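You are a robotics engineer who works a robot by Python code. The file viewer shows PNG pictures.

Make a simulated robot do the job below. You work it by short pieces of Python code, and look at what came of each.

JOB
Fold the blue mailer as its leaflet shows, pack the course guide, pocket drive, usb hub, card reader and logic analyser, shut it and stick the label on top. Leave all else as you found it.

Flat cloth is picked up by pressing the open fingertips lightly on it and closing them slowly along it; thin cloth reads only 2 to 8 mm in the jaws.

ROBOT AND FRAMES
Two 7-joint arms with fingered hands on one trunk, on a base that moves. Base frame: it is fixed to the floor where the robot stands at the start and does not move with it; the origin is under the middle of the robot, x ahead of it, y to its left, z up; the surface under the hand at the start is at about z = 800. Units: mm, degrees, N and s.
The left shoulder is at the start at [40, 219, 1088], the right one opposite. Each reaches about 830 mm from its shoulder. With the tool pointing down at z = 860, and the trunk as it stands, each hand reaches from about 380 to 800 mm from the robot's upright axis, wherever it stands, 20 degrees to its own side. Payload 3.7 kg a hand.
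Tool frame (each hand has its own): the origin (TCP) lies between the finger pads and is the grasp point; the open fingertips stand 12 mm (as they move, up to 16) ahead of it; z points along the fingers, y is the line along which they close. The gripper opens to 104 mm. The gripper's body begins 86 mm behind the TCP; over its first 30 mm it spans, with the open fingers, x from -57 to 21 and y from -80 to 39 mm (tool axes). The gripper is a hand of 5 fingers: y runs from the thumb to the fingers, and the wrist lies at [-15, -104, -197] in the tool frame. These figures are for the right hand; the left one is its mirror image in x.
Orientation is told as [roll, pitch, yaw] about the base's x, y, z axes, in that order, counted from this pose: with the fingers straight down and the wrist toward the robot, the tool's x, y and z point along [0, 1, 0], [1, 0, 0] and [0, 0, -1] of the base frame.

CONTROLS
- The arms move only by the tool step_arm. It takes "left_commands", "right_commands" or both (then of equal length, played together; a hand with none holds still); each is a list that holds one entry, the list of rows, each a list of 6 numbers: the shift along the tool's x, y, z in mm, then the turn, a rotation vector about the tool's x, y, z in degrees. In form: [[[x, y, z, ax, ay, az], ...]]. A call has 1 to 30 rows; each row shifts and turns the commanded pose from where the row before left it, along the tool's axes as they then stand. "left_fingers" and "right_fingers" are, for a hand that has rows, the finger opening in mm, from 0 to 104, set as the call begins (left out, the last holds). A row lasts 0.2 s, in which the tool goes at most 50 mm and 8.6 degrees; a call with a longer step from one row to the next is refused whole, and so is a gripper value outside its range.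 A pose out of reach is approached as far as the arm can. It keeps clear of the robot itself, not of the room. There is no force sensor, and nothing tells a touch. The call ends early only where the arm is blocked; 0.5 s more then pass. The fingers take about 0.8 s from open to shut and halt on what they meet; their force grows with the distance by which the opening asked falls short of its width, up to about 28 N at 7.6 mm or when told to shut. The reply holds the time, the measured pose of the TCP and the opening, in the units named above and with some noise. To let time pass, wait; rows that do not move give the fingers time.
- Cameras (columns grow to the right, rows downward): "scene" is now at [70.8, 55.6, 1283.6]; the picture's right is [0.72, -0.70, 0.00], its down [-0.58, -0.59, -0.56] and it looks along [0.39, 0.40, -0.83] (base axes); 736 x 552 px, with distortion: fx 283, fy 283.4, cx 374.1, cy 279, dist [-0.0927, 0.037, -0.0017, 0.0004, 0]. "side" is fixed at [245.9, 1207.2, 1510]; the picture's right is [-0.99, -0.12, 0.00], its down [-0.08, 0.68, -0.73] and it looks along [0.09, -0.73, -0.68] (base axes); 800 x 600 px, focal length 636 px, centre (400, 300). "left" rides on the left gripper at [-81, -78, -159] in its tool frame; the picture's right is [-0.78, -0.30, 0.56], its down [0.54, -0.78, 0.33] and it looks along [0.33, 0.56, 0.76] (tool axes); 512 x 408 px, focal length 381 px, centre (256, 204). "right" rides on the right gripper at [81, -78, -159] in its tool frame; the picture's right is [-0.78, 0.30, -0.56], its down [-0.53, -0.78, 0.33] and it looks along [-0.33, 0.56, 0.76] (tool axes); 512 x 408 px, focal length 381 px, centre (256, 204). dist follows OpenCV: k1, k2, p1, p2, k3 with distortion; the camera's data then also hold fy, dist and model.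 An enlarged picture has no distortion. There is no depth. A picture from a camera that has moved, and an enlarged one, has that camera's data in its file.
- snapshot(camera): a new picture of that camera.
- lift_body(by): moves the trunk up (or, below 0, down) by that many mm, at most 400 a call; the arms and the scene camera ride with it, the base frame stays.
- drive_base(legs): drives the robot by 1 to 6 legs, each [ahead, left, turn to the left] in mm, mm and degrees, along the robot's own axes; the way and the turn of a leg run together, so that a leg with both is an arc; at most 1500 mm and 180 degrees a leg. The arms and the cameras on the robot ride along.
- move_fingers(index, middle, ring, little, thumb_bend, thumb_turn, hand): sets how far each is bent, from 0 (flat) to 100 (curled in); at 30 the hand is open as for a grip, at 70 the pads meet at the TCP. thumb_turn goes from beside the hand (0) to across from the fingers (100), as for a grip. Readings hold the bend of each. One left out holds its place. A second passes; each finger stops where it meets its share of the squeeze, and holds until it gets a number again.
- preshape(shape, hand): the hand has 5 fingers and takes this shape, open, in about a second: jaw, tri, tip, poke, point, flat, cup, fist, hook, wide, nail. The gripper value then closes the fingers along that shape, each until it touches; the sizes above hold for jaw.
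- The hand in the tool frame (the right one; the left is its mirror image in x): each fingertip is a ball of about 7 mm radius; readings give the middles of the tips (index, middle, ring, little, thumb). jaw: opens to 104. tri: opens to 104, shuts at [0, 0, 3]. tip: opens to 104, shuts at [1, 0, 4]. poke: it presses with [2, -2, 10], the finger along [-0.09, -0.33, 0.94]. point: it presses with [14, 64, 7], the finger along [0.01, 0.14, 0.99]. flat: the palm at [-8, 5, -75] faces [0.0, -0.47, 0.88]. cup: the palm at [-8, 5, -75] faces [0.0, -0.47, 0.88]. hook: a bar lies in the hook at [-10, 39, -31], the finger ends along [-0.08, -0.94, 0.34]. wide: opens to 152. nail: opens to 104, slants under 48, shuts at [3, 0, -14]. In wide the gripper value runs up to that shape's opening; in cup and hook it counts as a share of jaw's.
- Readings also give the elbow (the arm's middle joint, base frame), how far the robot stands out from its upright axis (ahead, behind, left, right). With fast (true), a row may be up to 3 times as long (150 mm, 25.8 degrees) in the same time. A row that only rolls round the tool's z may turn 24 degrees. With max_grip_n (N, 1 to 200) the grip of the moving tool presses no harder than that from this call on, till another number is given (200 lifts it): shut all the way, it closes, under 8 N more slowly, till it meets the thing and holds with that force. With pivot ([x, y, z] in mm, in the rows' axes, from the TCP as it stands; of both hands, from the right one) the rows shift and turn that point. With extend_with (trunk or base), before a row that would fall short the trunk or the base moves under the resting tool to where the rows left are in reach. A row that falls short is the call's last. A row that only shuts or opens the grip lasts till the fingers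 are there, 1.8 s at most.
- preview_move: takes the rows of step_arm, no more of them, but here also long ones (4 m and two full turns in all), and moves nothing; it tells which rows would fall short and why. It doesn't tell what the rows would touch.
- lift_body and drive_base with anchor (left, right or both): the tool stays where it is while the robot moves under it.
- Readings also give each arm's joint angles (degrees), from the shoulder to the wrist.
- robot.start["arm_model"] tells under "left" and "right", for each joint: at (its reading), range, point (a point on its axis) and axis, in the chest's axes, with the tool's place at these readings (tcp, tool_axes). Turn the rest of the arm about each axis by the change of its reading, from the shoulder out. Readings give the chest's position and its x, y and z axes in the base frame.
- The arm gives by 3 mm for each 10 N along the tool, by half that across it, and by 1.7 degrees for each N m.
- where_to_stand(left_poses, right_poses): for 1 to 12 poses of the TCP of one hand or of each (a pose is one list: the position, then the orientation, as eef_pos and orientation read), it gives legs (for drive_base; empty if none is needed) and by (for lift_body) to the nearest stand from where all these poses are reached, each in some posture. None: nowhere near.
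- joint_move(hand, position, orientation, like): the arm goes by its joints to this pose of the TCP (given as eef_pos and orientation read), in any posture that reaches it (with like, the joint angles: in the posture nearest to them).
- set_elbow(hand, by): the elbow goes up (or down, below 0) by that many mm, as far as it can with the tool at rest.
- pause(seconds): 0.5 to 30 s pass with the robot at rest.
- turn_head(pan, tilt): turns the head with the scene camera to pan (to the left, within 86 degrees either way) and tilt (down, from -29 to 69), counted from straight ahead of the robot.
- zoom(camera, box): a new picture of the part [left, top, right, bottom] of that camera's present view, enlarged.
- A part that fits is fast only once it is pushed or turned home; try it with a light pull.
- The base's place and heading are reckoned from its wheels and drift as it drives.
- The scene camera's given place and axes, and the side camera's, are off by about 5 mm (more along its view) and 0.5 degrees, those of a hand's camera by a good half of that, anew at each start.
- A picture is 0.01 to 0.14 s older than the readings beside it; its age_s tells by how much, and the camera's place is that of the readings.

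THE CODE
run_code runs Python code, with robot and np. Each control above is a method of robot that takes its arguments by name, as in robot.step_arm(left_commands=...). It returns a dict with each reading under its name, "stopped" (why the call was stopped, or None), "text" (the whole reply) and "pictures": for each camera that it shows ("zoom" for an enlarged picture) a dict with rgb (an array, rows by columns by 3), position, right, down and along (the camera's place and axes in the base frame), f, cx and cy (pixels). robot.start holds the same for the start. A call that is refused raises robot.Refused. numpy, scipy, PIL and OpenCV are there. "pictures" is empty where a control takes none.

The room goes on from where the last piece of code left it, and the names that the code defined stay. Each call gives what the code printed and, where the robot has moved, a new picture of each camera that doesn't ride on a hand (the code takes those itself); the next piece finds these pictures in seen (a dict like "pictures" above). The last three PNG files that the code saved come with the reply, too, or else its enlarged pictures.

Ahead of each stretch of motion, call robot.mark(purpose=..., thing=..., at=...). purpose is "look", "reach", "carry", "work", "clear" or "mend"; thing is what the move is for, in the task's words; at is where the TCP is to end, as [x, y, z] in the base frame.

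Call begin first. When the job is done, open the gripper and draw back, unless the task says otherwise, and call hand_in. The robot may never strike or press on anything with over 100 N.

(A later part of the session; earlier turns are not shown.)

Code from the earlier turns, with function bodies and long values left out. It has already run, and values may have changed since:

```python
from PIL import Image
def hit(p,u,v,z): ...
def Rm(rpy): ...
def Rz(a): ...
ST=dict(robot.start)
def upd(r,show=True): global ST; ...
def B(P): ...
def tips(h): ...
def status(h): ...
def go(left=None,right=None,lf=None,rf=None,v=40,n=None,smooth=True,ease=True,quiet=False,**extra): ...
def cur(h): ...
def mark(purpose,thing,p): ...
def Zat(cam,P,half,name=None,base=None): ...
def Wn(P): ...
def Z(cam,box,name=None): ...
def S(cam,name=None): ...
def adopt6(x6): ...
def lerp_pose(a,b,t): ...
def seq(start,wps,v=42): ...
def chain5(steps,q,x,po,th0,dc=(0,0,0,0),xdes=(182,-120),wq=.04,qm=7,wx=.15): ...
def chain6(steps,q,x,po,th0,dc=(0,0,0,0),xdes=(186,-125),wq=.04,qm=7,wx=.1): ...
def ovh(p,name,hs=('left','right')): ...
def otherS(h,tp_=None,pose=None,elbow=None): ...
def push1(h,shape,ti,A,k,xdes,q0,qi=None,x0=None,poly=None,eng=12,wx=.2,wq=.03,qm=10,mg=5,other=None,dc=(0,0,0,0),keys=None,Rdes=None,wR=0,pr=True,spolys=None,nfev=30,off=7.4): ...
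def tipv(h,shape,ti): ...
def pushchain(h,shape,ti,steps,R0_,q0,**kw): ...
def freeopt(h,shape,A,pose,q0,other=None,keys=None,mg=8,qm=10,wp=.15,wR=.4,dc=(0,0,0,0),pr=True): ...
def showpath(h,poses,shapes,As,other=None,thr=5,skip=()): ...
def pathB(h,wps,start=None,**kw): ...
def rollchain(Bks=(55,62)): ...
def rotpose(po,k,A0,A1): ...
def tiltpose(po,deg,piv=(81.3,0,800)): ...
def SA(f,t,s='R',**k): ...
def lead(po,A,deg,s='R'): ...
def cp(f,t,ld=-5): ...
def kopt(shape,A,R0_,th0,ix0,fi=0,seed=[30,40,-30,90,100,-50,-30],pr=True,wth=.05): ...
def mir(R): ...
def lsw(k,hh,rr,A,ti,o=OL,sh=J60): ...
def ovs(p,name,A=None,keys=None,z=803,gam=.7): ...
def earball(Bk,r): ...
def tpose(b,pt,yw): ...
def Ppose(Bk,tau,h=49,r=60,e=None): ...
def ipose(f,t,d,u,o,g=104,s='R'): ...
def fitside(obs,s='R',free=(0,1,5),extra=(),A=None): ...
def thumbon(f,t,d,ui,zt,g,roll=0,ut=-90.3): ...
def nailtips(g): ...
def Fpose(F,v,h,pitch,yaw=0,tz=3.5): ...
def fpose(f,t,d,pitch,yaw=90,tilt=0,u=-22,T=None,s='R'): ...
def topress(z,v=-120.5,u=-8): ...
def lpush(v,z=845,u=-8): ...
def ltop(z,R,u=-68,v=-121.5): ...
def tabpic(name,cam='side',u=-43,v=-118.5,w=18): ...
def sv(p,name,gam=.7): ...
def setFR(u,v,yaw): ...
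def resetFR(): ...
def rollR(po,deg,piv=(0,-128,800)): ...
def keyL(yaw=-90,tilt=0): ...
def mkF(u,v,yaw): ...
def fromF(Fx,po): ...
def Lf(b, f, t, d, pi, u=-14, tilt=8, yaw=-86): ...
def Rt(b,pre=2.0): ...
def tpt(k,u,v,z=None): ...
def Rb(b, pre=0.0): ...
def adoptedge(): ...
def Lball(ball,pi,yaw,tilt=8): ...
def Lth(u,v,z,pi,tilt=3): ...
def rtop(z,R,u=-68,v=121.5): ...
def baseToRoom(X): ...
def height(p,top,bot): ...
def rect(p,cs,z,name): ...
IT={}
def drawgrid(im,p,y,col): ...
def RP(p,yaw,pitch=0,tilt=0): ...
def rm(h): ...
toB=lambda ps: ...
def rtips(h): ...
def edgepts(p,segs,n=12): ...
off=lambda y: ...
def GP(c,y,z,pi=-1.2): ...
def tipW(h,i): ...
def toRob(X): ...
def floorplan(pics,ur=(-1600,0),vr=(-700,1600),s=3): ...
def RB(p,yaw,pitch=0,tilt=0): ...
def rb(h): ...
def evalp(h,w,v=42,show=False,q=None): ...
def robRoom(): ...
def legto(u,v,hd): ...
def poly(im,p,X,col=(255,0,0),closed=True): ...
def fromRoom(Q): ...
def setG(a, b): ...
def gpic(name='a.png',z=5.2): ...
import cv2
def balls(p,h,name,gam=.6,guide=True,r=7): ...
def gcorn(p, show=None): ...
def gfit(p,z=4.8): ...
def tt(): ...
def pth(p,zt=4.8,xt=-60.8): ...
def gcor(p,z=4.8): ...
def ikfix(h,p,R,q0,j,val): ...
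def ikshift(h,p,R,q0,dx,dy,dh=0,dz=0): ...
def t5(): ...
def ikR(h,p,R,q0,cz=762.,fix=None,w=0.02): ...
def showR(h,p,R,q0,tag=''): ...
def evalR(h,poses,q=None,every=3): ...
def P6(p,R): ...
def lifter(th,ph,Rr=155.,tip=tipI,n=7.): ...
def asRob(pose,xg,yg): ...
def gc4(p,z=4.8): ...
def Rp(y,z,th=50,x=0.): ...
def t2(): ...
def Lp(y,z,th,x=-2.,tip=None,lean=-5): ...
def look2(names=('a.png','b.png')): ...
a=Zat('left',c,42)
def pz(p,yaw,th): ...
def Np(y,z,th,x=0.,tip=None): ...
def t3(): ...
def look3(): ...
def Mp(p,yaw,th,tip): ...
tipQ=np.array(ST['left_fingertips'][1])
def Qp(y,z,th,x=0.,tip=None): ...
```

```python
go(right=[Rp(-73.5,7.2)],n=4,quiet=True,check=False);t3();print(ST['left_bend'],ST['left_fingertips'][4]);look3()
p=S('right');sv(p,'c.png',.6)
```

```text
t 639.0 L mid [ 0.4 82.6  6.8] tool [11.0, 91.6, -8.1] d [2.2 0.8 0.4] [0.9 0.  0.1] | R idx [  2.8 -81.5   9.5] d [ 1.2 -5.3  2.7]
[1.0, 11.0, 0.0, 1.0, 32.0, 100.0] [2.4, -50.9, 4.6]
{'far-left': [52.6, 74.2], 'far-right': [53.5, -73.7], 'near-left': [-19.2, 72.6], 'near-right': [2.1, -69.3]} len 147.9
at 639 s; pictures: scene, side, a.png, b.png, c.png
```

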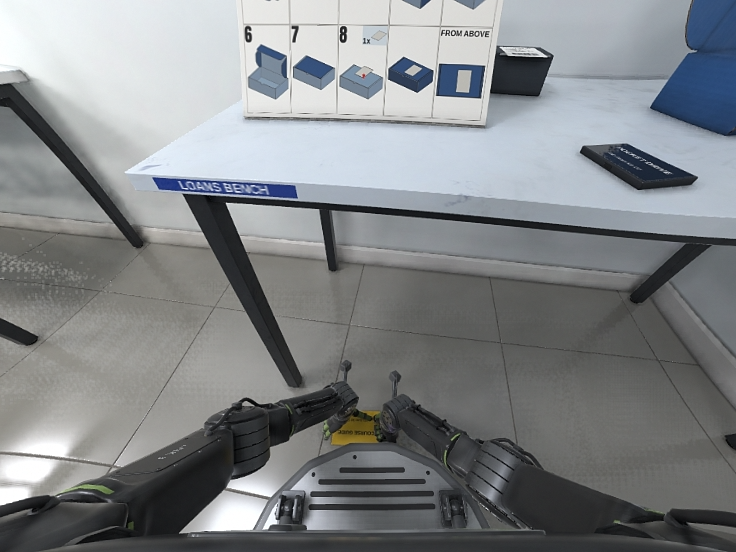

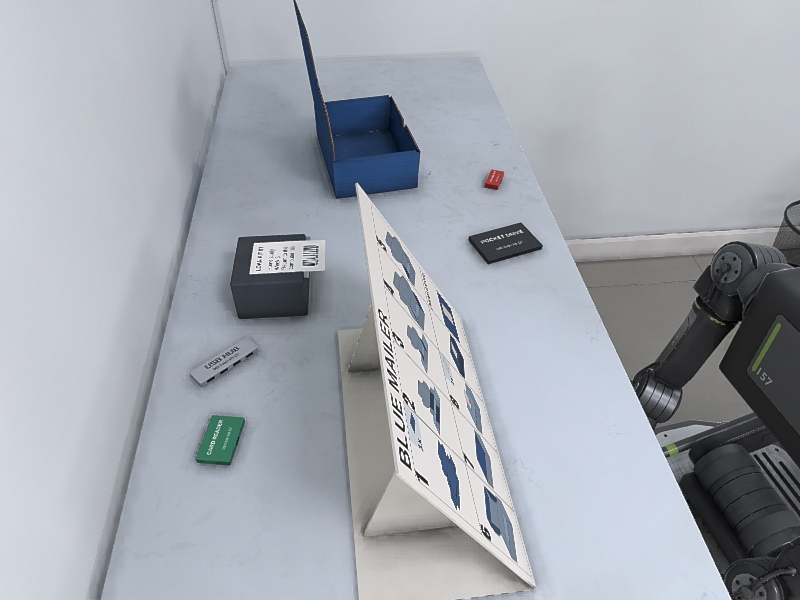

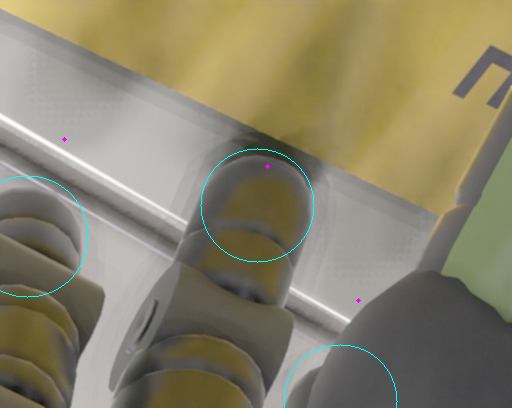

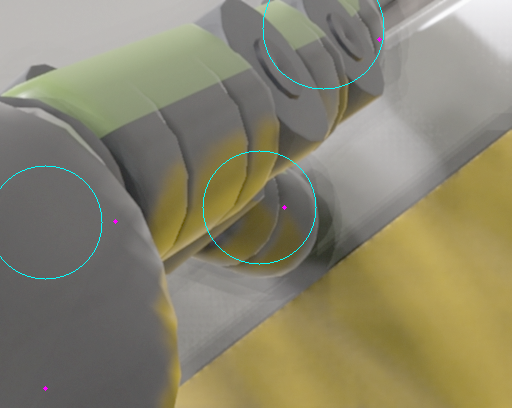

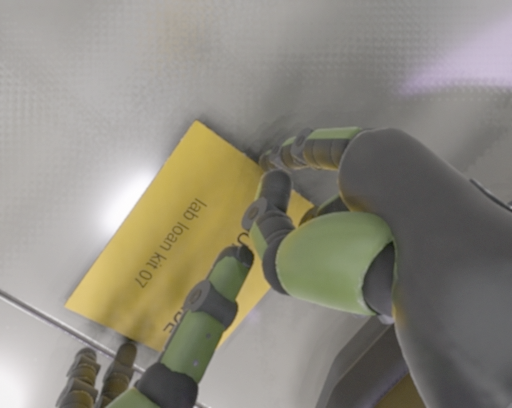

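```python
go(left=[Qp(77,5.6,34)],right=[Rp(-76.5,7.0)],n=2,quiet=True,check=False,max_grip_n=200);t3()
r=upd(robot.move_fingers(hand='left',middle=45));t3();print(ST['left_bend']);look3()
```

```text
t 639.9 L mid [ 0.1 82.1  6.8] tool [11.0, 91.6, -8.1] d [ 2.   1.4 -0.3] [1.  0.1 0.2] | R idx [  2.7 -77.7   7.7] d [-0.1 -1.2  0.9]
t 640.8 L mid [-0.7 82.   8.1] tool [10.7, 87.1, -5.4] d [ 0.9  6.  -0.2] [1.7 0.2 0.1] | R idx [  2.3 -77.6   7.9] d [ 0.2 -0.7  1.4]
[1.0, 13.0, 0.0, 1.0, 32.0, 100.0]
{'far-left': [52.7, 77.2], 'far-right': [53.4, -70.3], 'near-left': [-51.9, 64.9], 'near-right': [0.6, -66.6]} len 147.5
at 641 s; pictures: scene, side, a.png, b.png
```

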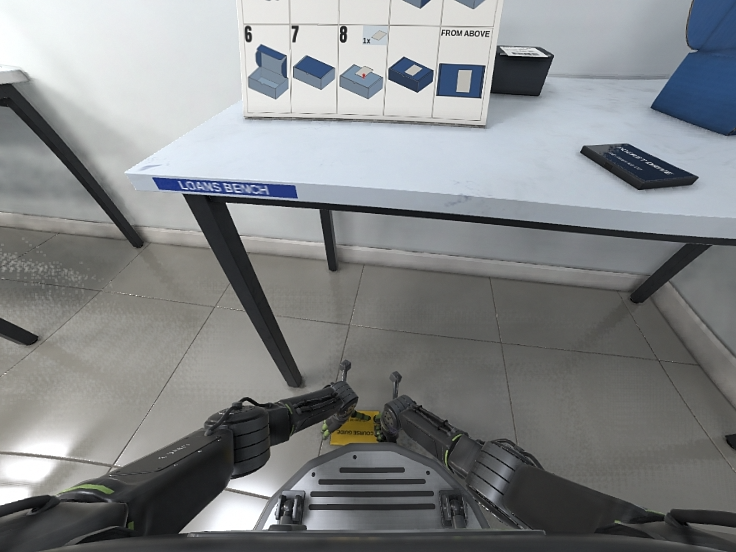

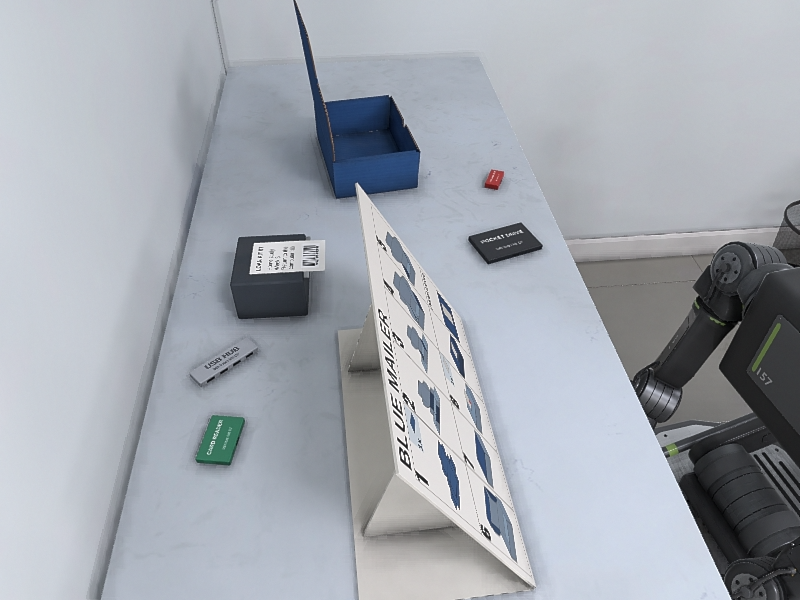

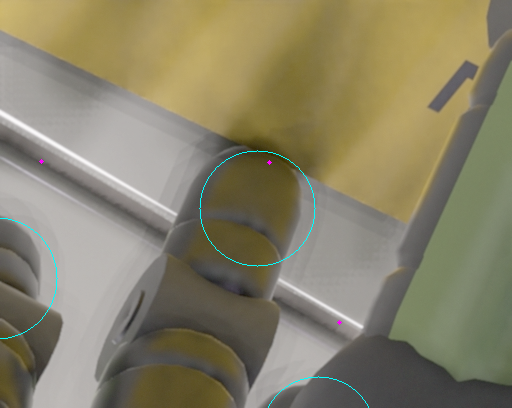

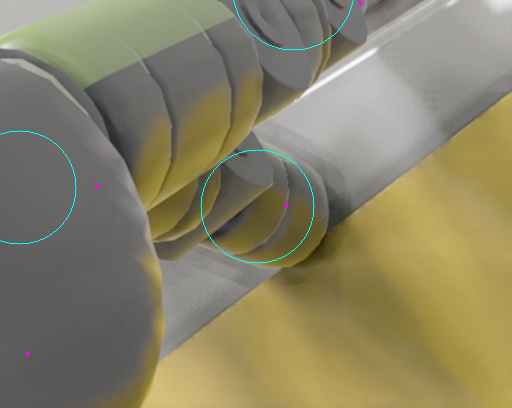

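```python
go(left=[Qp(77.5,3.4,34)],n=2,quiet=True,check=True);t3();print(ST['left_bend']);look3()
```

```text
t 641.7 L mid [ 0.9 81.   6.7] tool [11.7, 87.1, -3.6] d [3.8 5.2 1.5] [2.2 0.2 0.3] | R idx [  2.  -77.6   7.7] d [-0.1 -0.7  1.2]
[0.0, 14.0, 0.0, 1.0, 32.0, 100.0]
{'far-left': [52.4, 77.4], 'far-right': [53.2, -70.2], 'near-left': [-51.7, 73.2], 'near-right': [0.4, -65.6]} len 147.6
at 642 s; pictures: scene, side, a.png, b.png
```

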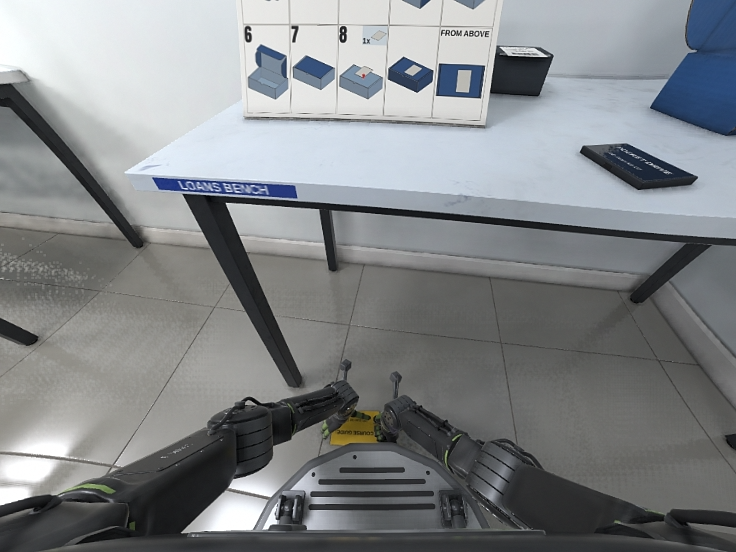

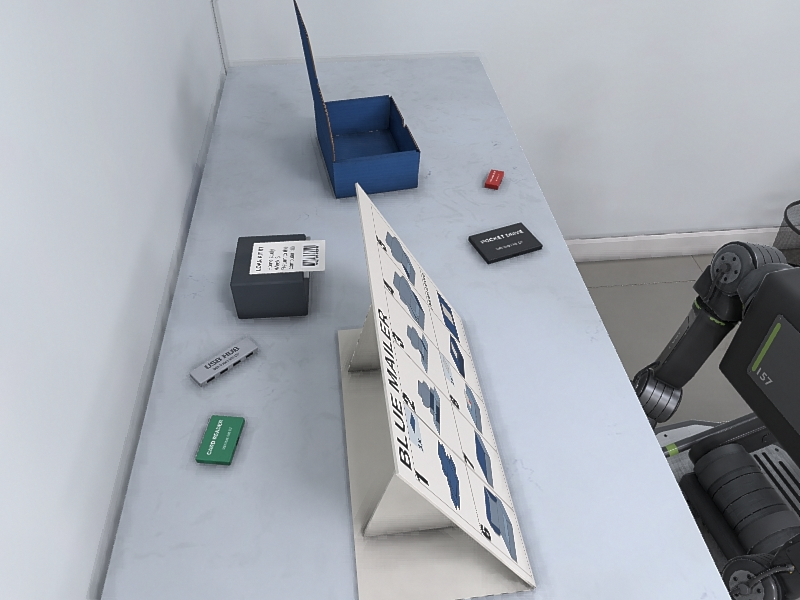

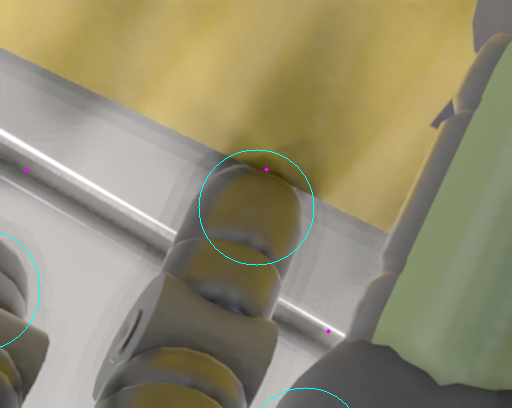

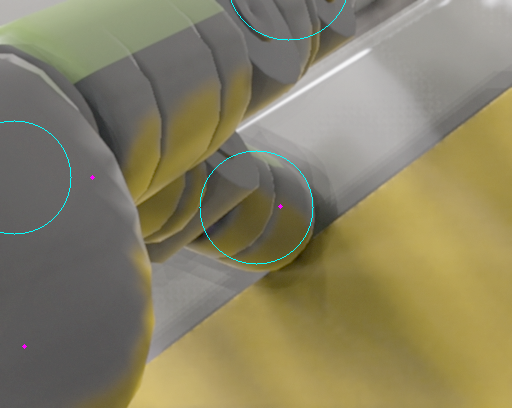

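```python
go(left=[Qp(79.5,6.2,34),Qp(83,7.2,34),Qp(93,7.4,34)],n=20,quiet=True,check=False,ease=False,smooth=False);t3();print(ST['left_bend']);look3()
p=S('right');sv(p,'c.png',.6)
```

```text
t 646.2 L mid [-1.5 70.9  9.9] tool [11.0, 63.9, 5.9] d [ 0.1  5.3 -2.1] [ 0.7  0.1 -0. ] | R idx [  1.9 -80.8   7.6] d [-0.1 -3.2  1. ]
[0.0, 27.0, 0.0, 1.0, 33.0, 100.0]
{'far-left': [52.2, 71.8], 'far-right': [54.2, -76.2], 'near-left': [-53.3, 65.6], 'near-right': [1.7, -72.0]} len 148.0
at 646 s; pictures: scene, side, a.png, b.png, c.png
```

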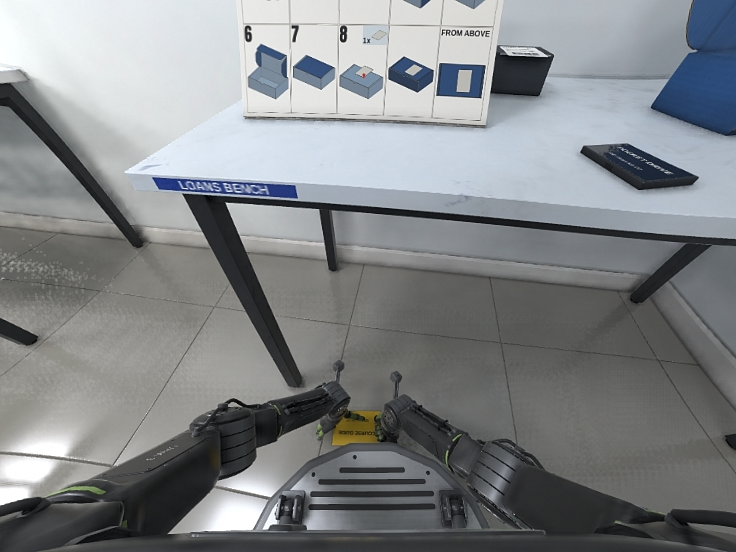

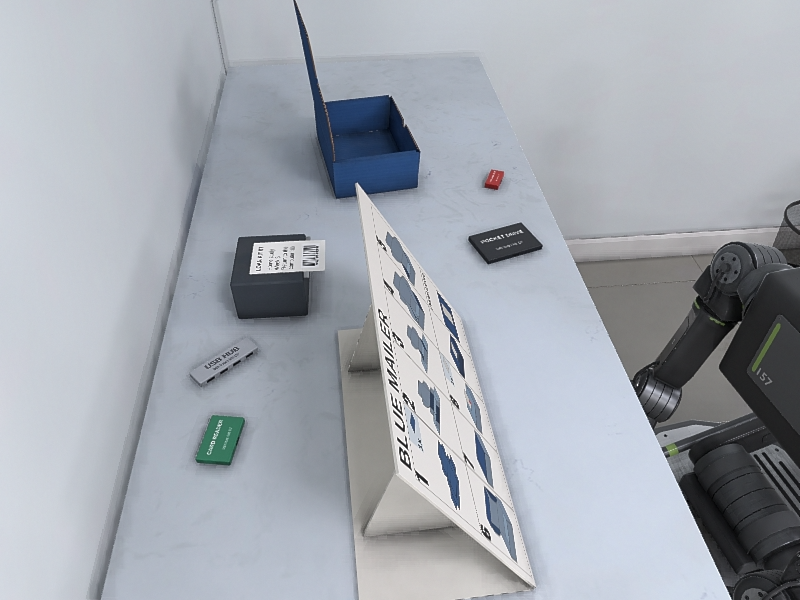

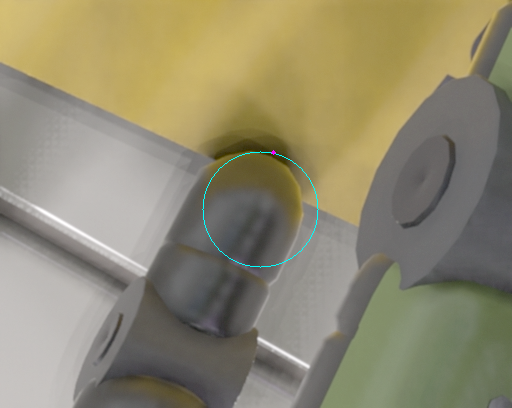

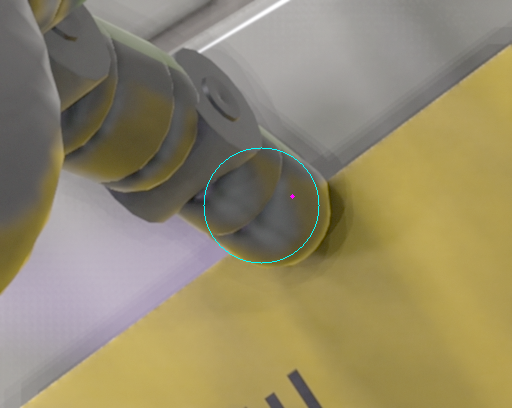

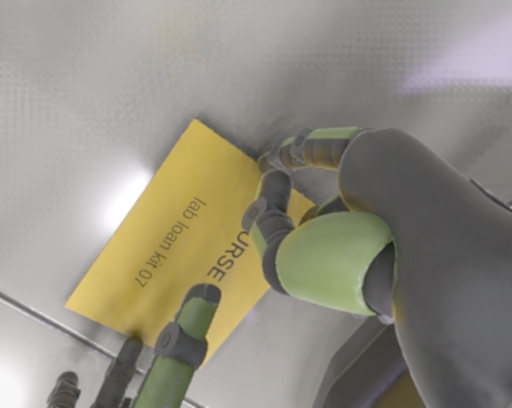

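```python
ps=S('scene')
pa=Z('scene',[560,120,720,240]);sv(pa,'a.png')
pb=Z('side',[450,200,570,290]);sv(pb,'b.png')
print(IT.keys());print(baseToRoom(IT['drive']) if 'drive' in IT else '')
for uv in[(127,172),(300,186),(500,203),(735,218)]: print(np.round(toRob(hit(ps,*uv,800))[0]))
```

```text
dict_keys(['guide', 'drive', 'hub', 'reader', 'drive2', 'analyser'])
[[-135.4  219.9  809.8]
 [-239.4  187.6  809.8]
 [-261.5  257.5  809.8]
 [-156.8  289.3  809.8]]
[451. 322. 800.]
[405.  80. 800.]
[ 368. -144.  800.]
[ 340. -385.  800.]
at 646 s; pictures: a.png, b.png
```

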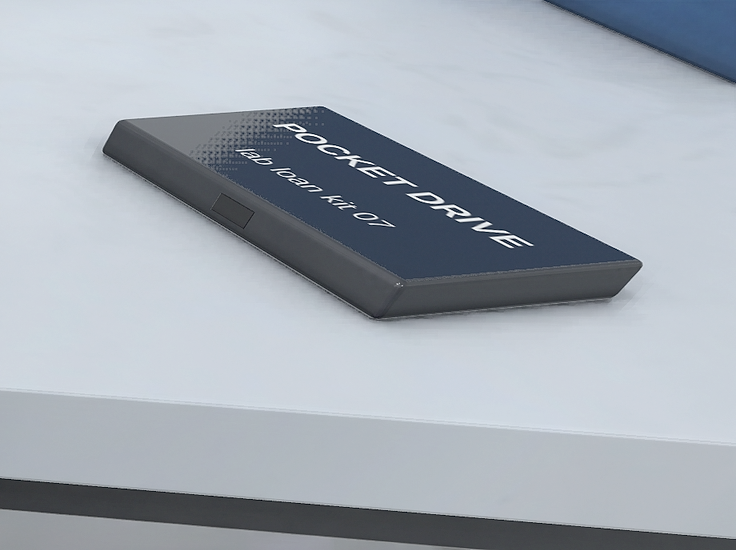

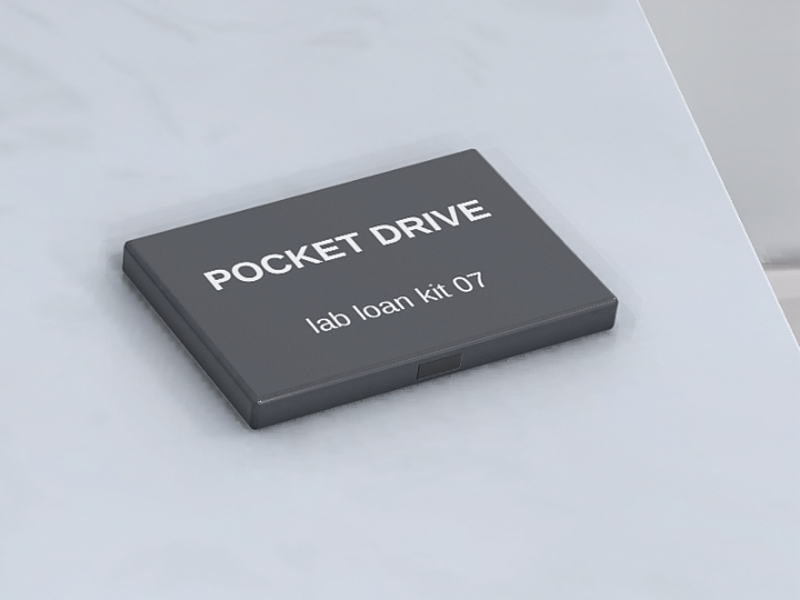

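```python
go(left=[Qp(93.5,19,34)],n=5,quiet=True,check=False);t3();print(ST['left_bend']);look3()
```

```text
t 647.7 L mid [-2.9 69.7 25.2] tool [11.2, 59.3, 5.0] d [-0.8  6.7 -2. ] [1.1 0.3 0.2] | R idx [  2.  -82.5   7.6] d [ 0.3 -4.   0.9]
[0.0, 29.0, 0.0, 1.0, 33.0, 100.0]
{'far-left': [49.6, 81.7], 'far-right': [54.1, -76.3], 'near-left': [-61.5, 74.4], 'near-right': [0.7, -70.7]} len 158.0
at 648 s; pictures: scene, side, a.png, b.png
```

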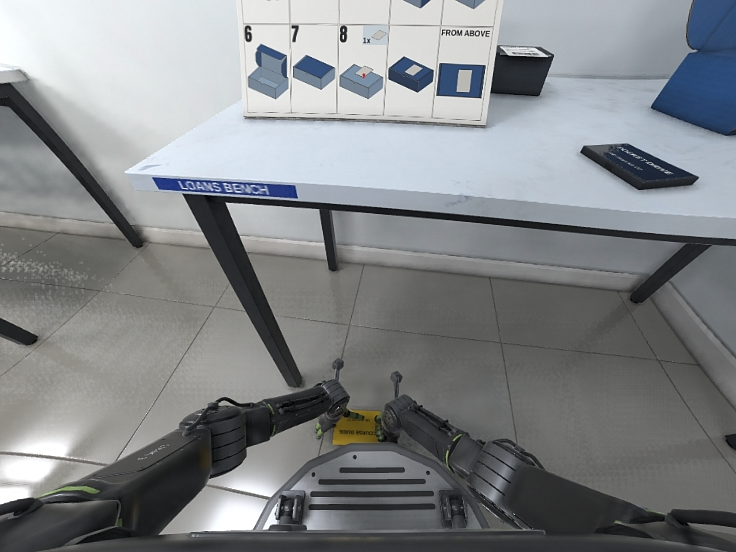

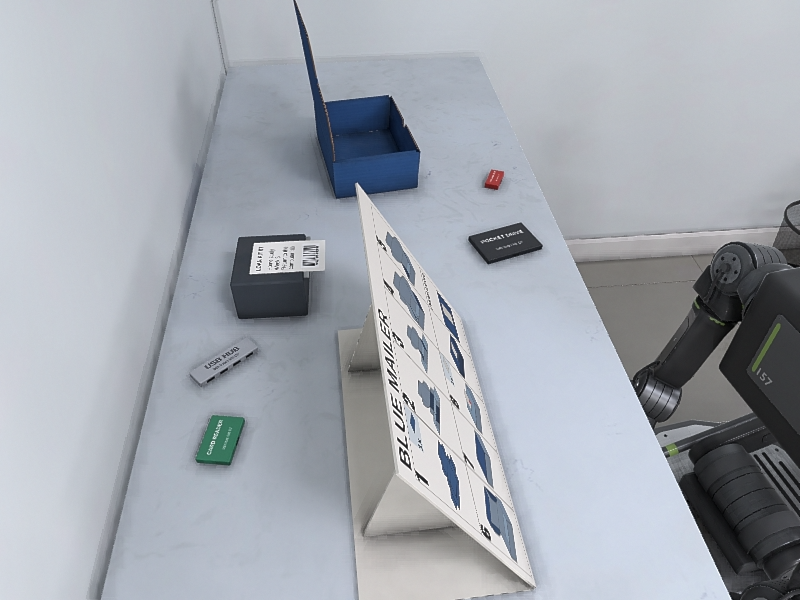

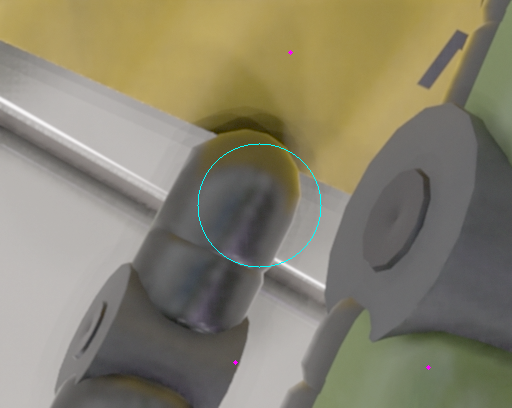

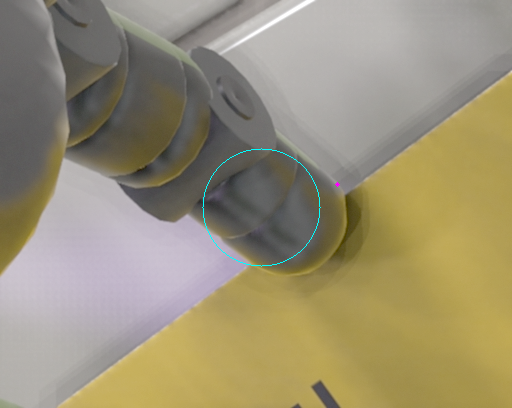

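```python
PV=np.array([-77.,0.])
def cball(tip): p,R=cur('left');return p+R@tip
tp=np.array([11.2,59.3,5.0]);b=cball(tp);Rc_=np.hypot(b[1]-PV[0],b[2]);a0=np.degrees(np.arctan2(b[2],b[1]-PV[0]));print(b,Rc_,a0)
def Ap(ang,ty,th,R=None,x=None):
    R=Rc_ if R is None else R;a=np.radians(ang)
    return Qp(PV[0]+R*np.cos(a),R*np.sin(a),th,x=b[0]+1.5 if x is None else x,tip=np.array([11.2,ty,5.0]))
mark('mend','course guide',Ap(22,50,34)[0])
go(left=[Ap(a0+(22-a0)*f,59.3-9.3*f,34) for f in(.33,.66,1)],n=13,quiet=True,check=True,ease=False);t3();print(ST['left_bend']);look3()
p=S('right');sv(p,'c.png',.6)
```

```text
[-1.8 62.3 26.3] 141.79155553673317 10.676511704103103
t 650.8 L mid [-0.8 63.2 48.6] tool [11.2, 53.9, 7.4] d [-0.3  6.2 -1.1] [1.1 0.  0.1] | R idx [  3.6 -82.7   7.8] d [ 1.6 -4.4  0.9]
[0.0, 33.0, 0.0, 1.0, 33.0, 100.0]
{'far-left': [49.7, 101.1], 'far-right': [55.3, -77.4], 'near-left': [-75.7, 97.8], 'near-right': [-58.5, -13.5]} len 178.5
at 651 s; pictures: scene, side, a.png, b.png, c.png
```

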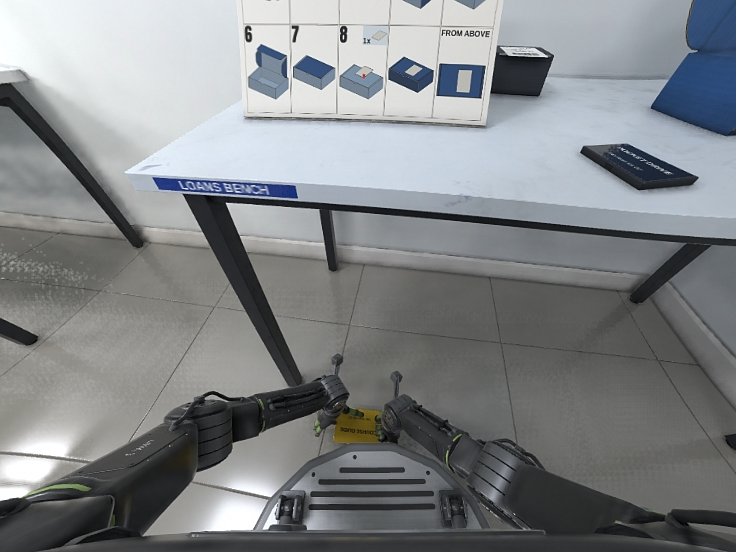

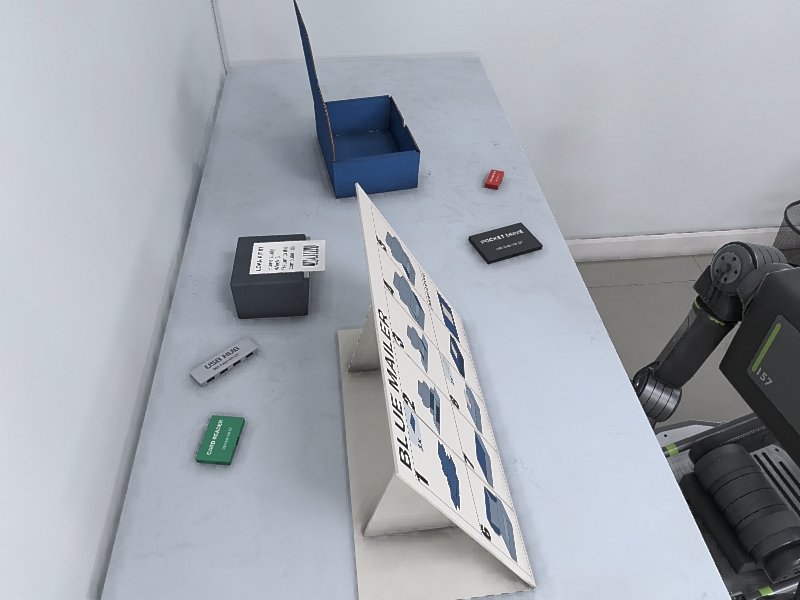

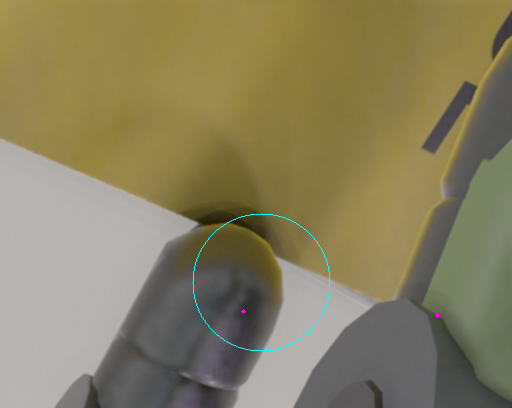

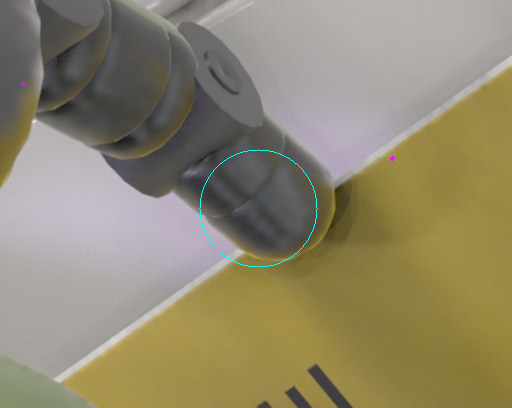

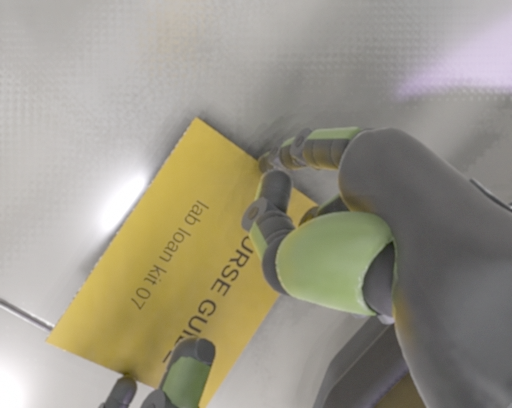

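```python
tipF=np.array([11.2,39.5,5.5]);P0=np.array([-72.,1.8])
def pol(p): return np.hypot(p[1]-P0[0],p[2]-P0[1]),np.degrees(np.arctan2(p[2]-P0[1],p[1]-P0[0]))
def Fp(R,ang,th,x=-0.3,tip=None):
    a=np.radians(ang);return Qp(P0[0]+R*np.cos(a),P0[1]+R*np.sin(a),th,x=x,tip=tipF if tip is None else tip)
R0,A0=pol(cball(tipF));print('free tip now',R0,A0)
def gtilt():
    # fit pivot y, x, yaw and tilt to the yellow outline's corners seen by both hand cameras and the scene camera
    ps=[S('right'),S('left'),Z('scene',[300,360,430,458])];D=[]
    for p in ps:
        im=np.asarray(p['rgb']).astype(int);m=((im[...,0]-im[...,2]>40)&(im[...,0]>=im[...,1])&(im[...,0]>70)).astype(np.uint8)
        D.append(cv2.morphologyEx(m,cv2.MORPH_OPEN,np.ones((3,3),np.uint8)))
    return ps,D
def gquad(phi,yp=-76.,x0=0.,yaw=1.,n=4.7):
    c,s=np.cos(np.radians(phi)),np.sin(np.radians(phi));Q=np.array([[x,a*c-n*s,a*s+n*c] for x,a in((52.5,148),(52.5,0),(-52.5,0),(-52.5,148))])
    return Q@Rz(yaw).T+[x0,yp,0]
def gover(phi,yp=-76.,x0=2.,yaw=1.):
    ims=[]
    for p in(S('right'),S('left')):
        im=(255*(np.asarray(p['rgb'])/255.)**.6).astype(np.uint8).copy();poly(im,p,Wn(gquad(phi,yp,x0,yaw)));ims.append(im)
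    Image.fromarray(np.hstack(ims)).save('c.png')
go(left=[Fp(R0+(143-R0)*f,A0+(33-A0)*f,34+4*f) for f in(.33,.66,1)],n=13,quiet=True,check=True,ease=False);t3();print(ST['left_bend'],pol(tips('left')[1]))
a=Zat('left',tipW('left',1),50);balls(a,'left','b.png',.55,guide=False);gover(28,-74)
```

```text
free tip now 130.48096688797614 25.792042289198573
Traceback (most recent call last):
  File "code390", line 21, in <module>
    go(left=[Fp(R0+(143-R0)*f,A0+(33-A0)*f,34+4*f) for f in(.33,.66,1)],n=13,quiet=True,check=True,ease=False);t3();print(ST['left_bend'],pol(tips('left')[1]))
             ~~^^^^^^^^^^^^^^^^^^^^^^^^^^^^^^^^^^^
  File "code390", line 4, in Fp
    a=np.radians(ang);return Qp(P0[0]+R*np.cos(a),P0[1]+R*np.sin(a),th,x=x,tip=tipF if tip is None else tip)
                             ~~^^^^^^^^^^^^^^^^^^^^^^^^^^^^^^^^^^^^^^^^^^^^^^^^^^^^^^^^^^^^^^^^^^^^^^^^^^^^^
  File "code380", line 4, in Qp
    R=Rz(90)@Rm([0,th,0]);return np.array([x,y,z])-R@(tipQ if tip is None else tip),R
             ~~^^^^^^^^^^
  File "code8", line 3, in Rm
    def Rm(rpy): return Rot.from_euler('xyz',rpy,degrees=True).as_matrix()@R0
                        ~~~~~~~~~~~~~~~~~~~~~~~~~~~~~~~~~~~~~~~~~~~~~~~~~~^~~
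ValueError: matmul: Input operand 1 does not have enough dimensions (has 0, gufunc core with signature (n?,k),(k,m?)->(n?,m?) requires 1)
at 651 s; pictures: none, as the robot has not moved
```

```python
Rf0,Af0=float(R0),float(A0)
R0=np.array([[0,1,0],[1,0,0],[0,0,-1.]]).T
import types
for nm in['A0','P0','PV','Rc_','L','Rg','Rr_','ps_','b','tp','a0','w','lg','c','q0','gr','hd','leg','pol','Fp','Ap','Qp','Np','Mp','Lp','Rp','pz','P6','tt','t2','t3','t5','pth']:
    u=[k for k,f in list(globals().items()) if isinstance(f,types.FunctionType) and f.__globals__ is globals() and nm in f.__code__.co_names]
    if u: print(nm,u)
status('left');print(pol(cball(tipF)))
```

```text
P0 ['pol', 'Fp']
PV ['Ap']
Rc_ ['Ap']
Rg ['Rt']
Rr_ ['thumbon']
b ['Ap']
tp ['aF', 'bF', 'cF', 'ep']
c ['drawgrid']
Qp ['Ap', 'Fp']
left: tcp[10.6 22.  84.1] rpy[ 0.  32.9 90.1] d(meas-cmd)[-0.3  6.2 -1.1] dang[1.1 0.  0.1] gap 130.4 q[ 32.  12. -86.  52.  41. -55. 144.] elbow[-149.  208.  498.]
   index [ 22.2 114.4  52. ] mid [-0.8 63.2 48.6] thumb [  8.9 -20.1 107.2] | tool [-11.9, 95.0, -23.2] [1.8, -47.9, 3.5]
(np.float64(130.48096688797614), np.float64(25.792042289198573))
at 651 s; pictures: none, as the robot has not moved
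```

```python
go(left=[Fp(Rf0+(140-Rf0)*f,Af0+(36-Af0)*f,34+4*f) for f in(.33,.66,1)],n=13,quiet=True,check=True,ease=False);t3();print(ST['left_bend'],pol(tips('left')[1]))
a=Zat('left',tipW('left',1),50);balls(a,'left','b.png',.55,guide=False);gover(28,-74)
```

```text
t 653.9 L mid [ 1.4 53.4 78.9] tool [11.9, 45.0, 6.8] d [ 2.5  8.  -1.3] [ 1.   0.2 -0.1] | R idx [  3.8 -83.2   7.5] d [ 1.7 -4.8  0.5]
[0.0, 40.0, 0.0, 1.0, 33.0, 100.0] (np.float64(147.24255427696005), np.float64(31.585283997580717))
at 654 s; pictures: scene, side, b.png, c.png
```

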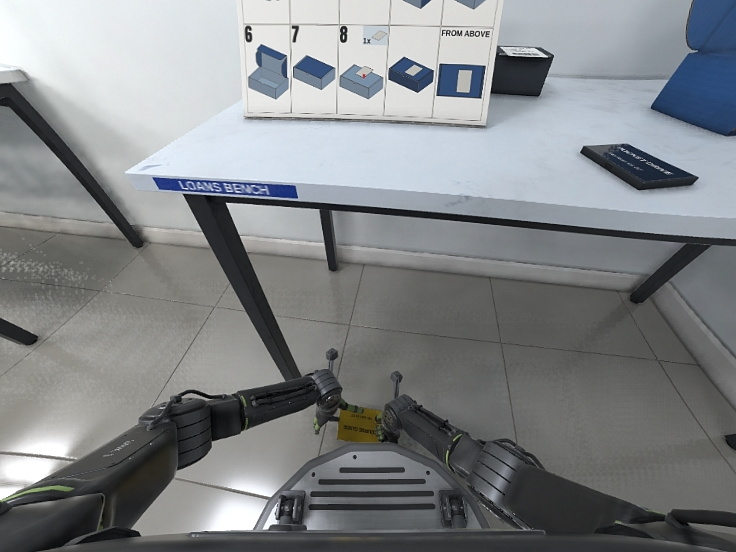

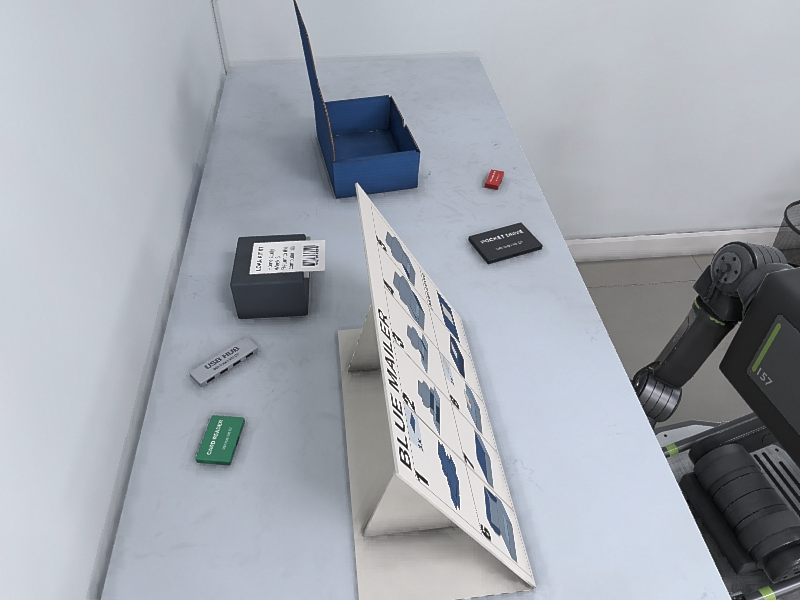

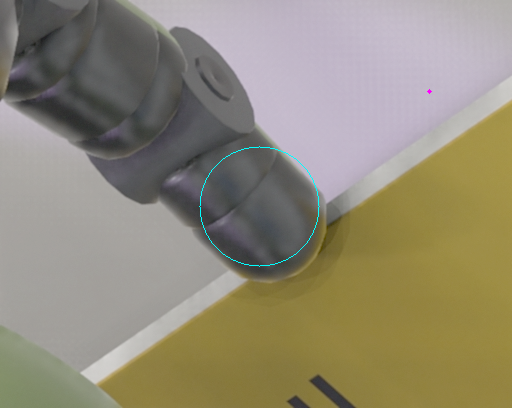

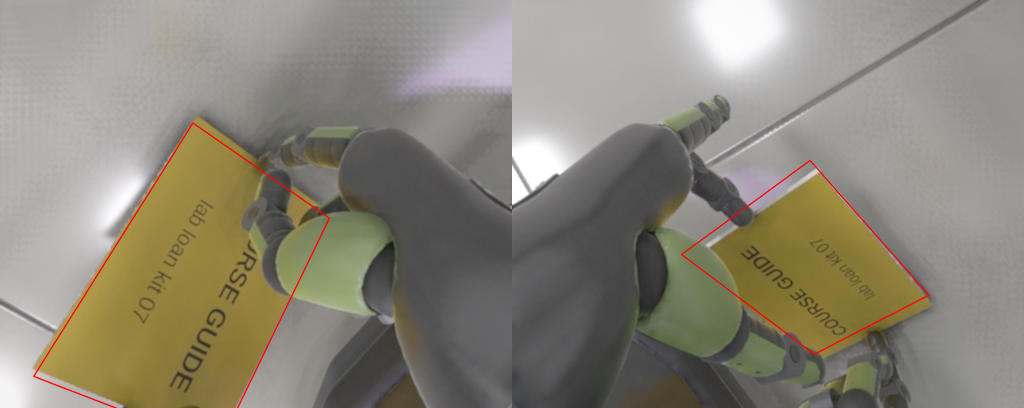

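```python
import time, inspect
status('left');status('right')
print(ST['left_fingertips'], ST.get('left_finger_bends'), [k for k in ST if k.startswith('left')])
gover(28,-78)
a=Zat('left',tipW('left',1),60,'b.png')
sv(S('scene'),'a.png') if False else None
p=S('scene');Image.fromarray(np.asarray(p['rgb'])).save('a.png')
```

```text
left: tcp[ 13.4  21.6 111.4] rpy[ 0.2 37.  90. ] d(meas-cmd)[ 2.5  8.  -1.3] dang[ 1.   0.2 -0.1] gap 130.4 q[ 33.  18. -84.  62.  43. -57. 144.] elbow[-150.  242.  503.]
   index [ 25.3 111.4  72.7] mid [ 1.4 53.4 78.9] thumb [ 11.6 -18.8 137.4] | tool [-11.9, 95.0, -23.2] [1.8, -47.9, 3.5]
right: tcp[-10.9 -41.5  55. ] rpy[  0.6  48.7 -89.8] d(meas-cmd)[ 1.7 -4.8  0.5] dang[-1.3 -0.4 -0.2] gap 95.9 q[ 18.  -1. -53.  37.  31. -43. 123.] elbow[-191. -255.  466.]
   index [  3.8 -83.2   7.5] mid [-20.8 -80.2  98.1] thumb [  6.7 -82.1  49.7] | tool [14.5, 63.3, 0.1] [17.7, 30.8, -26.9]
[[-11.9, 95.0, -23.2], [11.9, 45.0, 6.8], [31.8, 96.9, -22.9], [53.9, 74.7, -36.0], [1.8, -47.9, 3.5]] None ['left_eef_pos', 'left_orientation', 'left_finger_gap', 'left_shape', 'left_bend', 'left_fingertips', 'left_joint angles', 'left_elbow', "left joints allow a turn about the tool's z of"]
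at 654 s; pictures: c.png, b.png, a.png
```

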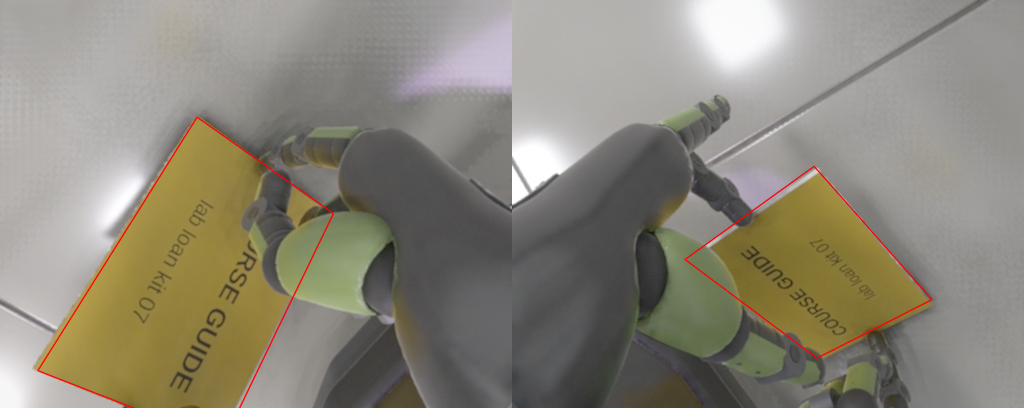

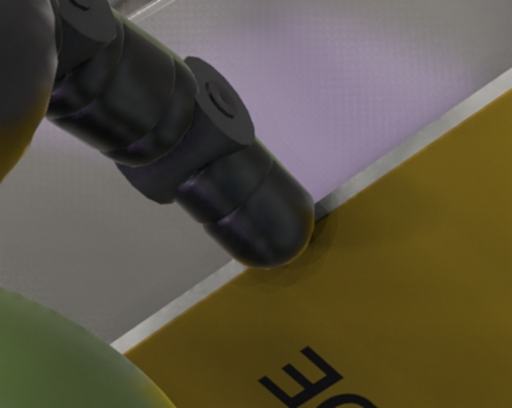

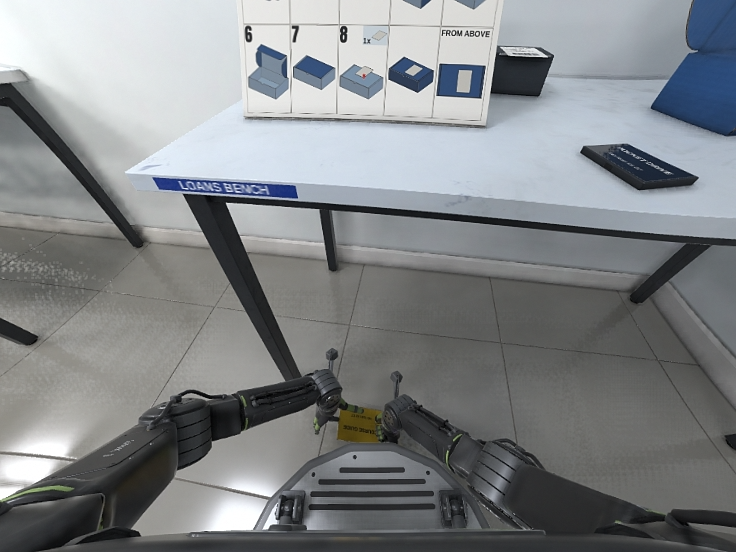

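```python
def st2():
    m=B(tipW('left',1));r=B(tipW('right',0));print('mid',m,'pol',np.round(pol(m),1),'rtip',r,'dist',round(float(np.linalg.norm((m-r)[1:])),1),'bend',ST['left_bend'],'tool',ST['left_fingertips'][1])
    status('left');status('right')
path=[Fp(R,a,t) for R,a,t in((141,37,42.5),(142.2,38,47.2),(143.5,39,52))]
mark('mend','course guide',path[-1][0])
go(left=path,n=12,quiet=True)
st2()
gover(35,-77);a=Zat('left',tipW('left',1),50,'b.png')
```

```text
mid [ 2.6 44.9 93.5] pol [148.6  38.1] rtip [  3.2 -85.    7.1] dist 156.0 bend [0.0, 47.0, 0.0, 1.0, 33.0, 100.0] tool [10.9, 36.8, 6.0]
left: tcp[ 13.5  26.4 125.8] rpy[ 0.1 50.9 90.1] d(meas-cmd)[ 2.6  6.8 -0.8] dang[1.1 0.1 0.1] gap 132.3 q[ 31.  25. -80.  65.  57. -46. 130.] elbow[-166.  276.  509.]
   index [ 25.3 104.3  66.7] mid [ 2.6 44.9 93.5] thumb [ 13.6  -7.2 162.3] | tool [-11.9, 95.0, -23.2] [0.0, -49.5, 3.1]
right: tcp[-11.5 -43.2  54.5] rpy[  0.6  48.6 -89.8] d(meas-cmd)[ 1.1 -6.5  0. ] dang[-1.4 -0.4 -0.2] gap 0.0 q[ 18.  -1. -53.  37.  31. -43. 123.] elbow[-191. -255.  466.]
   index [  3.2 -85.    7.1] mid [-21.4 -81.9  97.6] thumb [  6.1 -83.8  49.3] | tool [14.5, 63.3, 0.1] [17.7, 30.8, -26.9]
at 657 s; pictures: scene, side, c.png, b.png
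```

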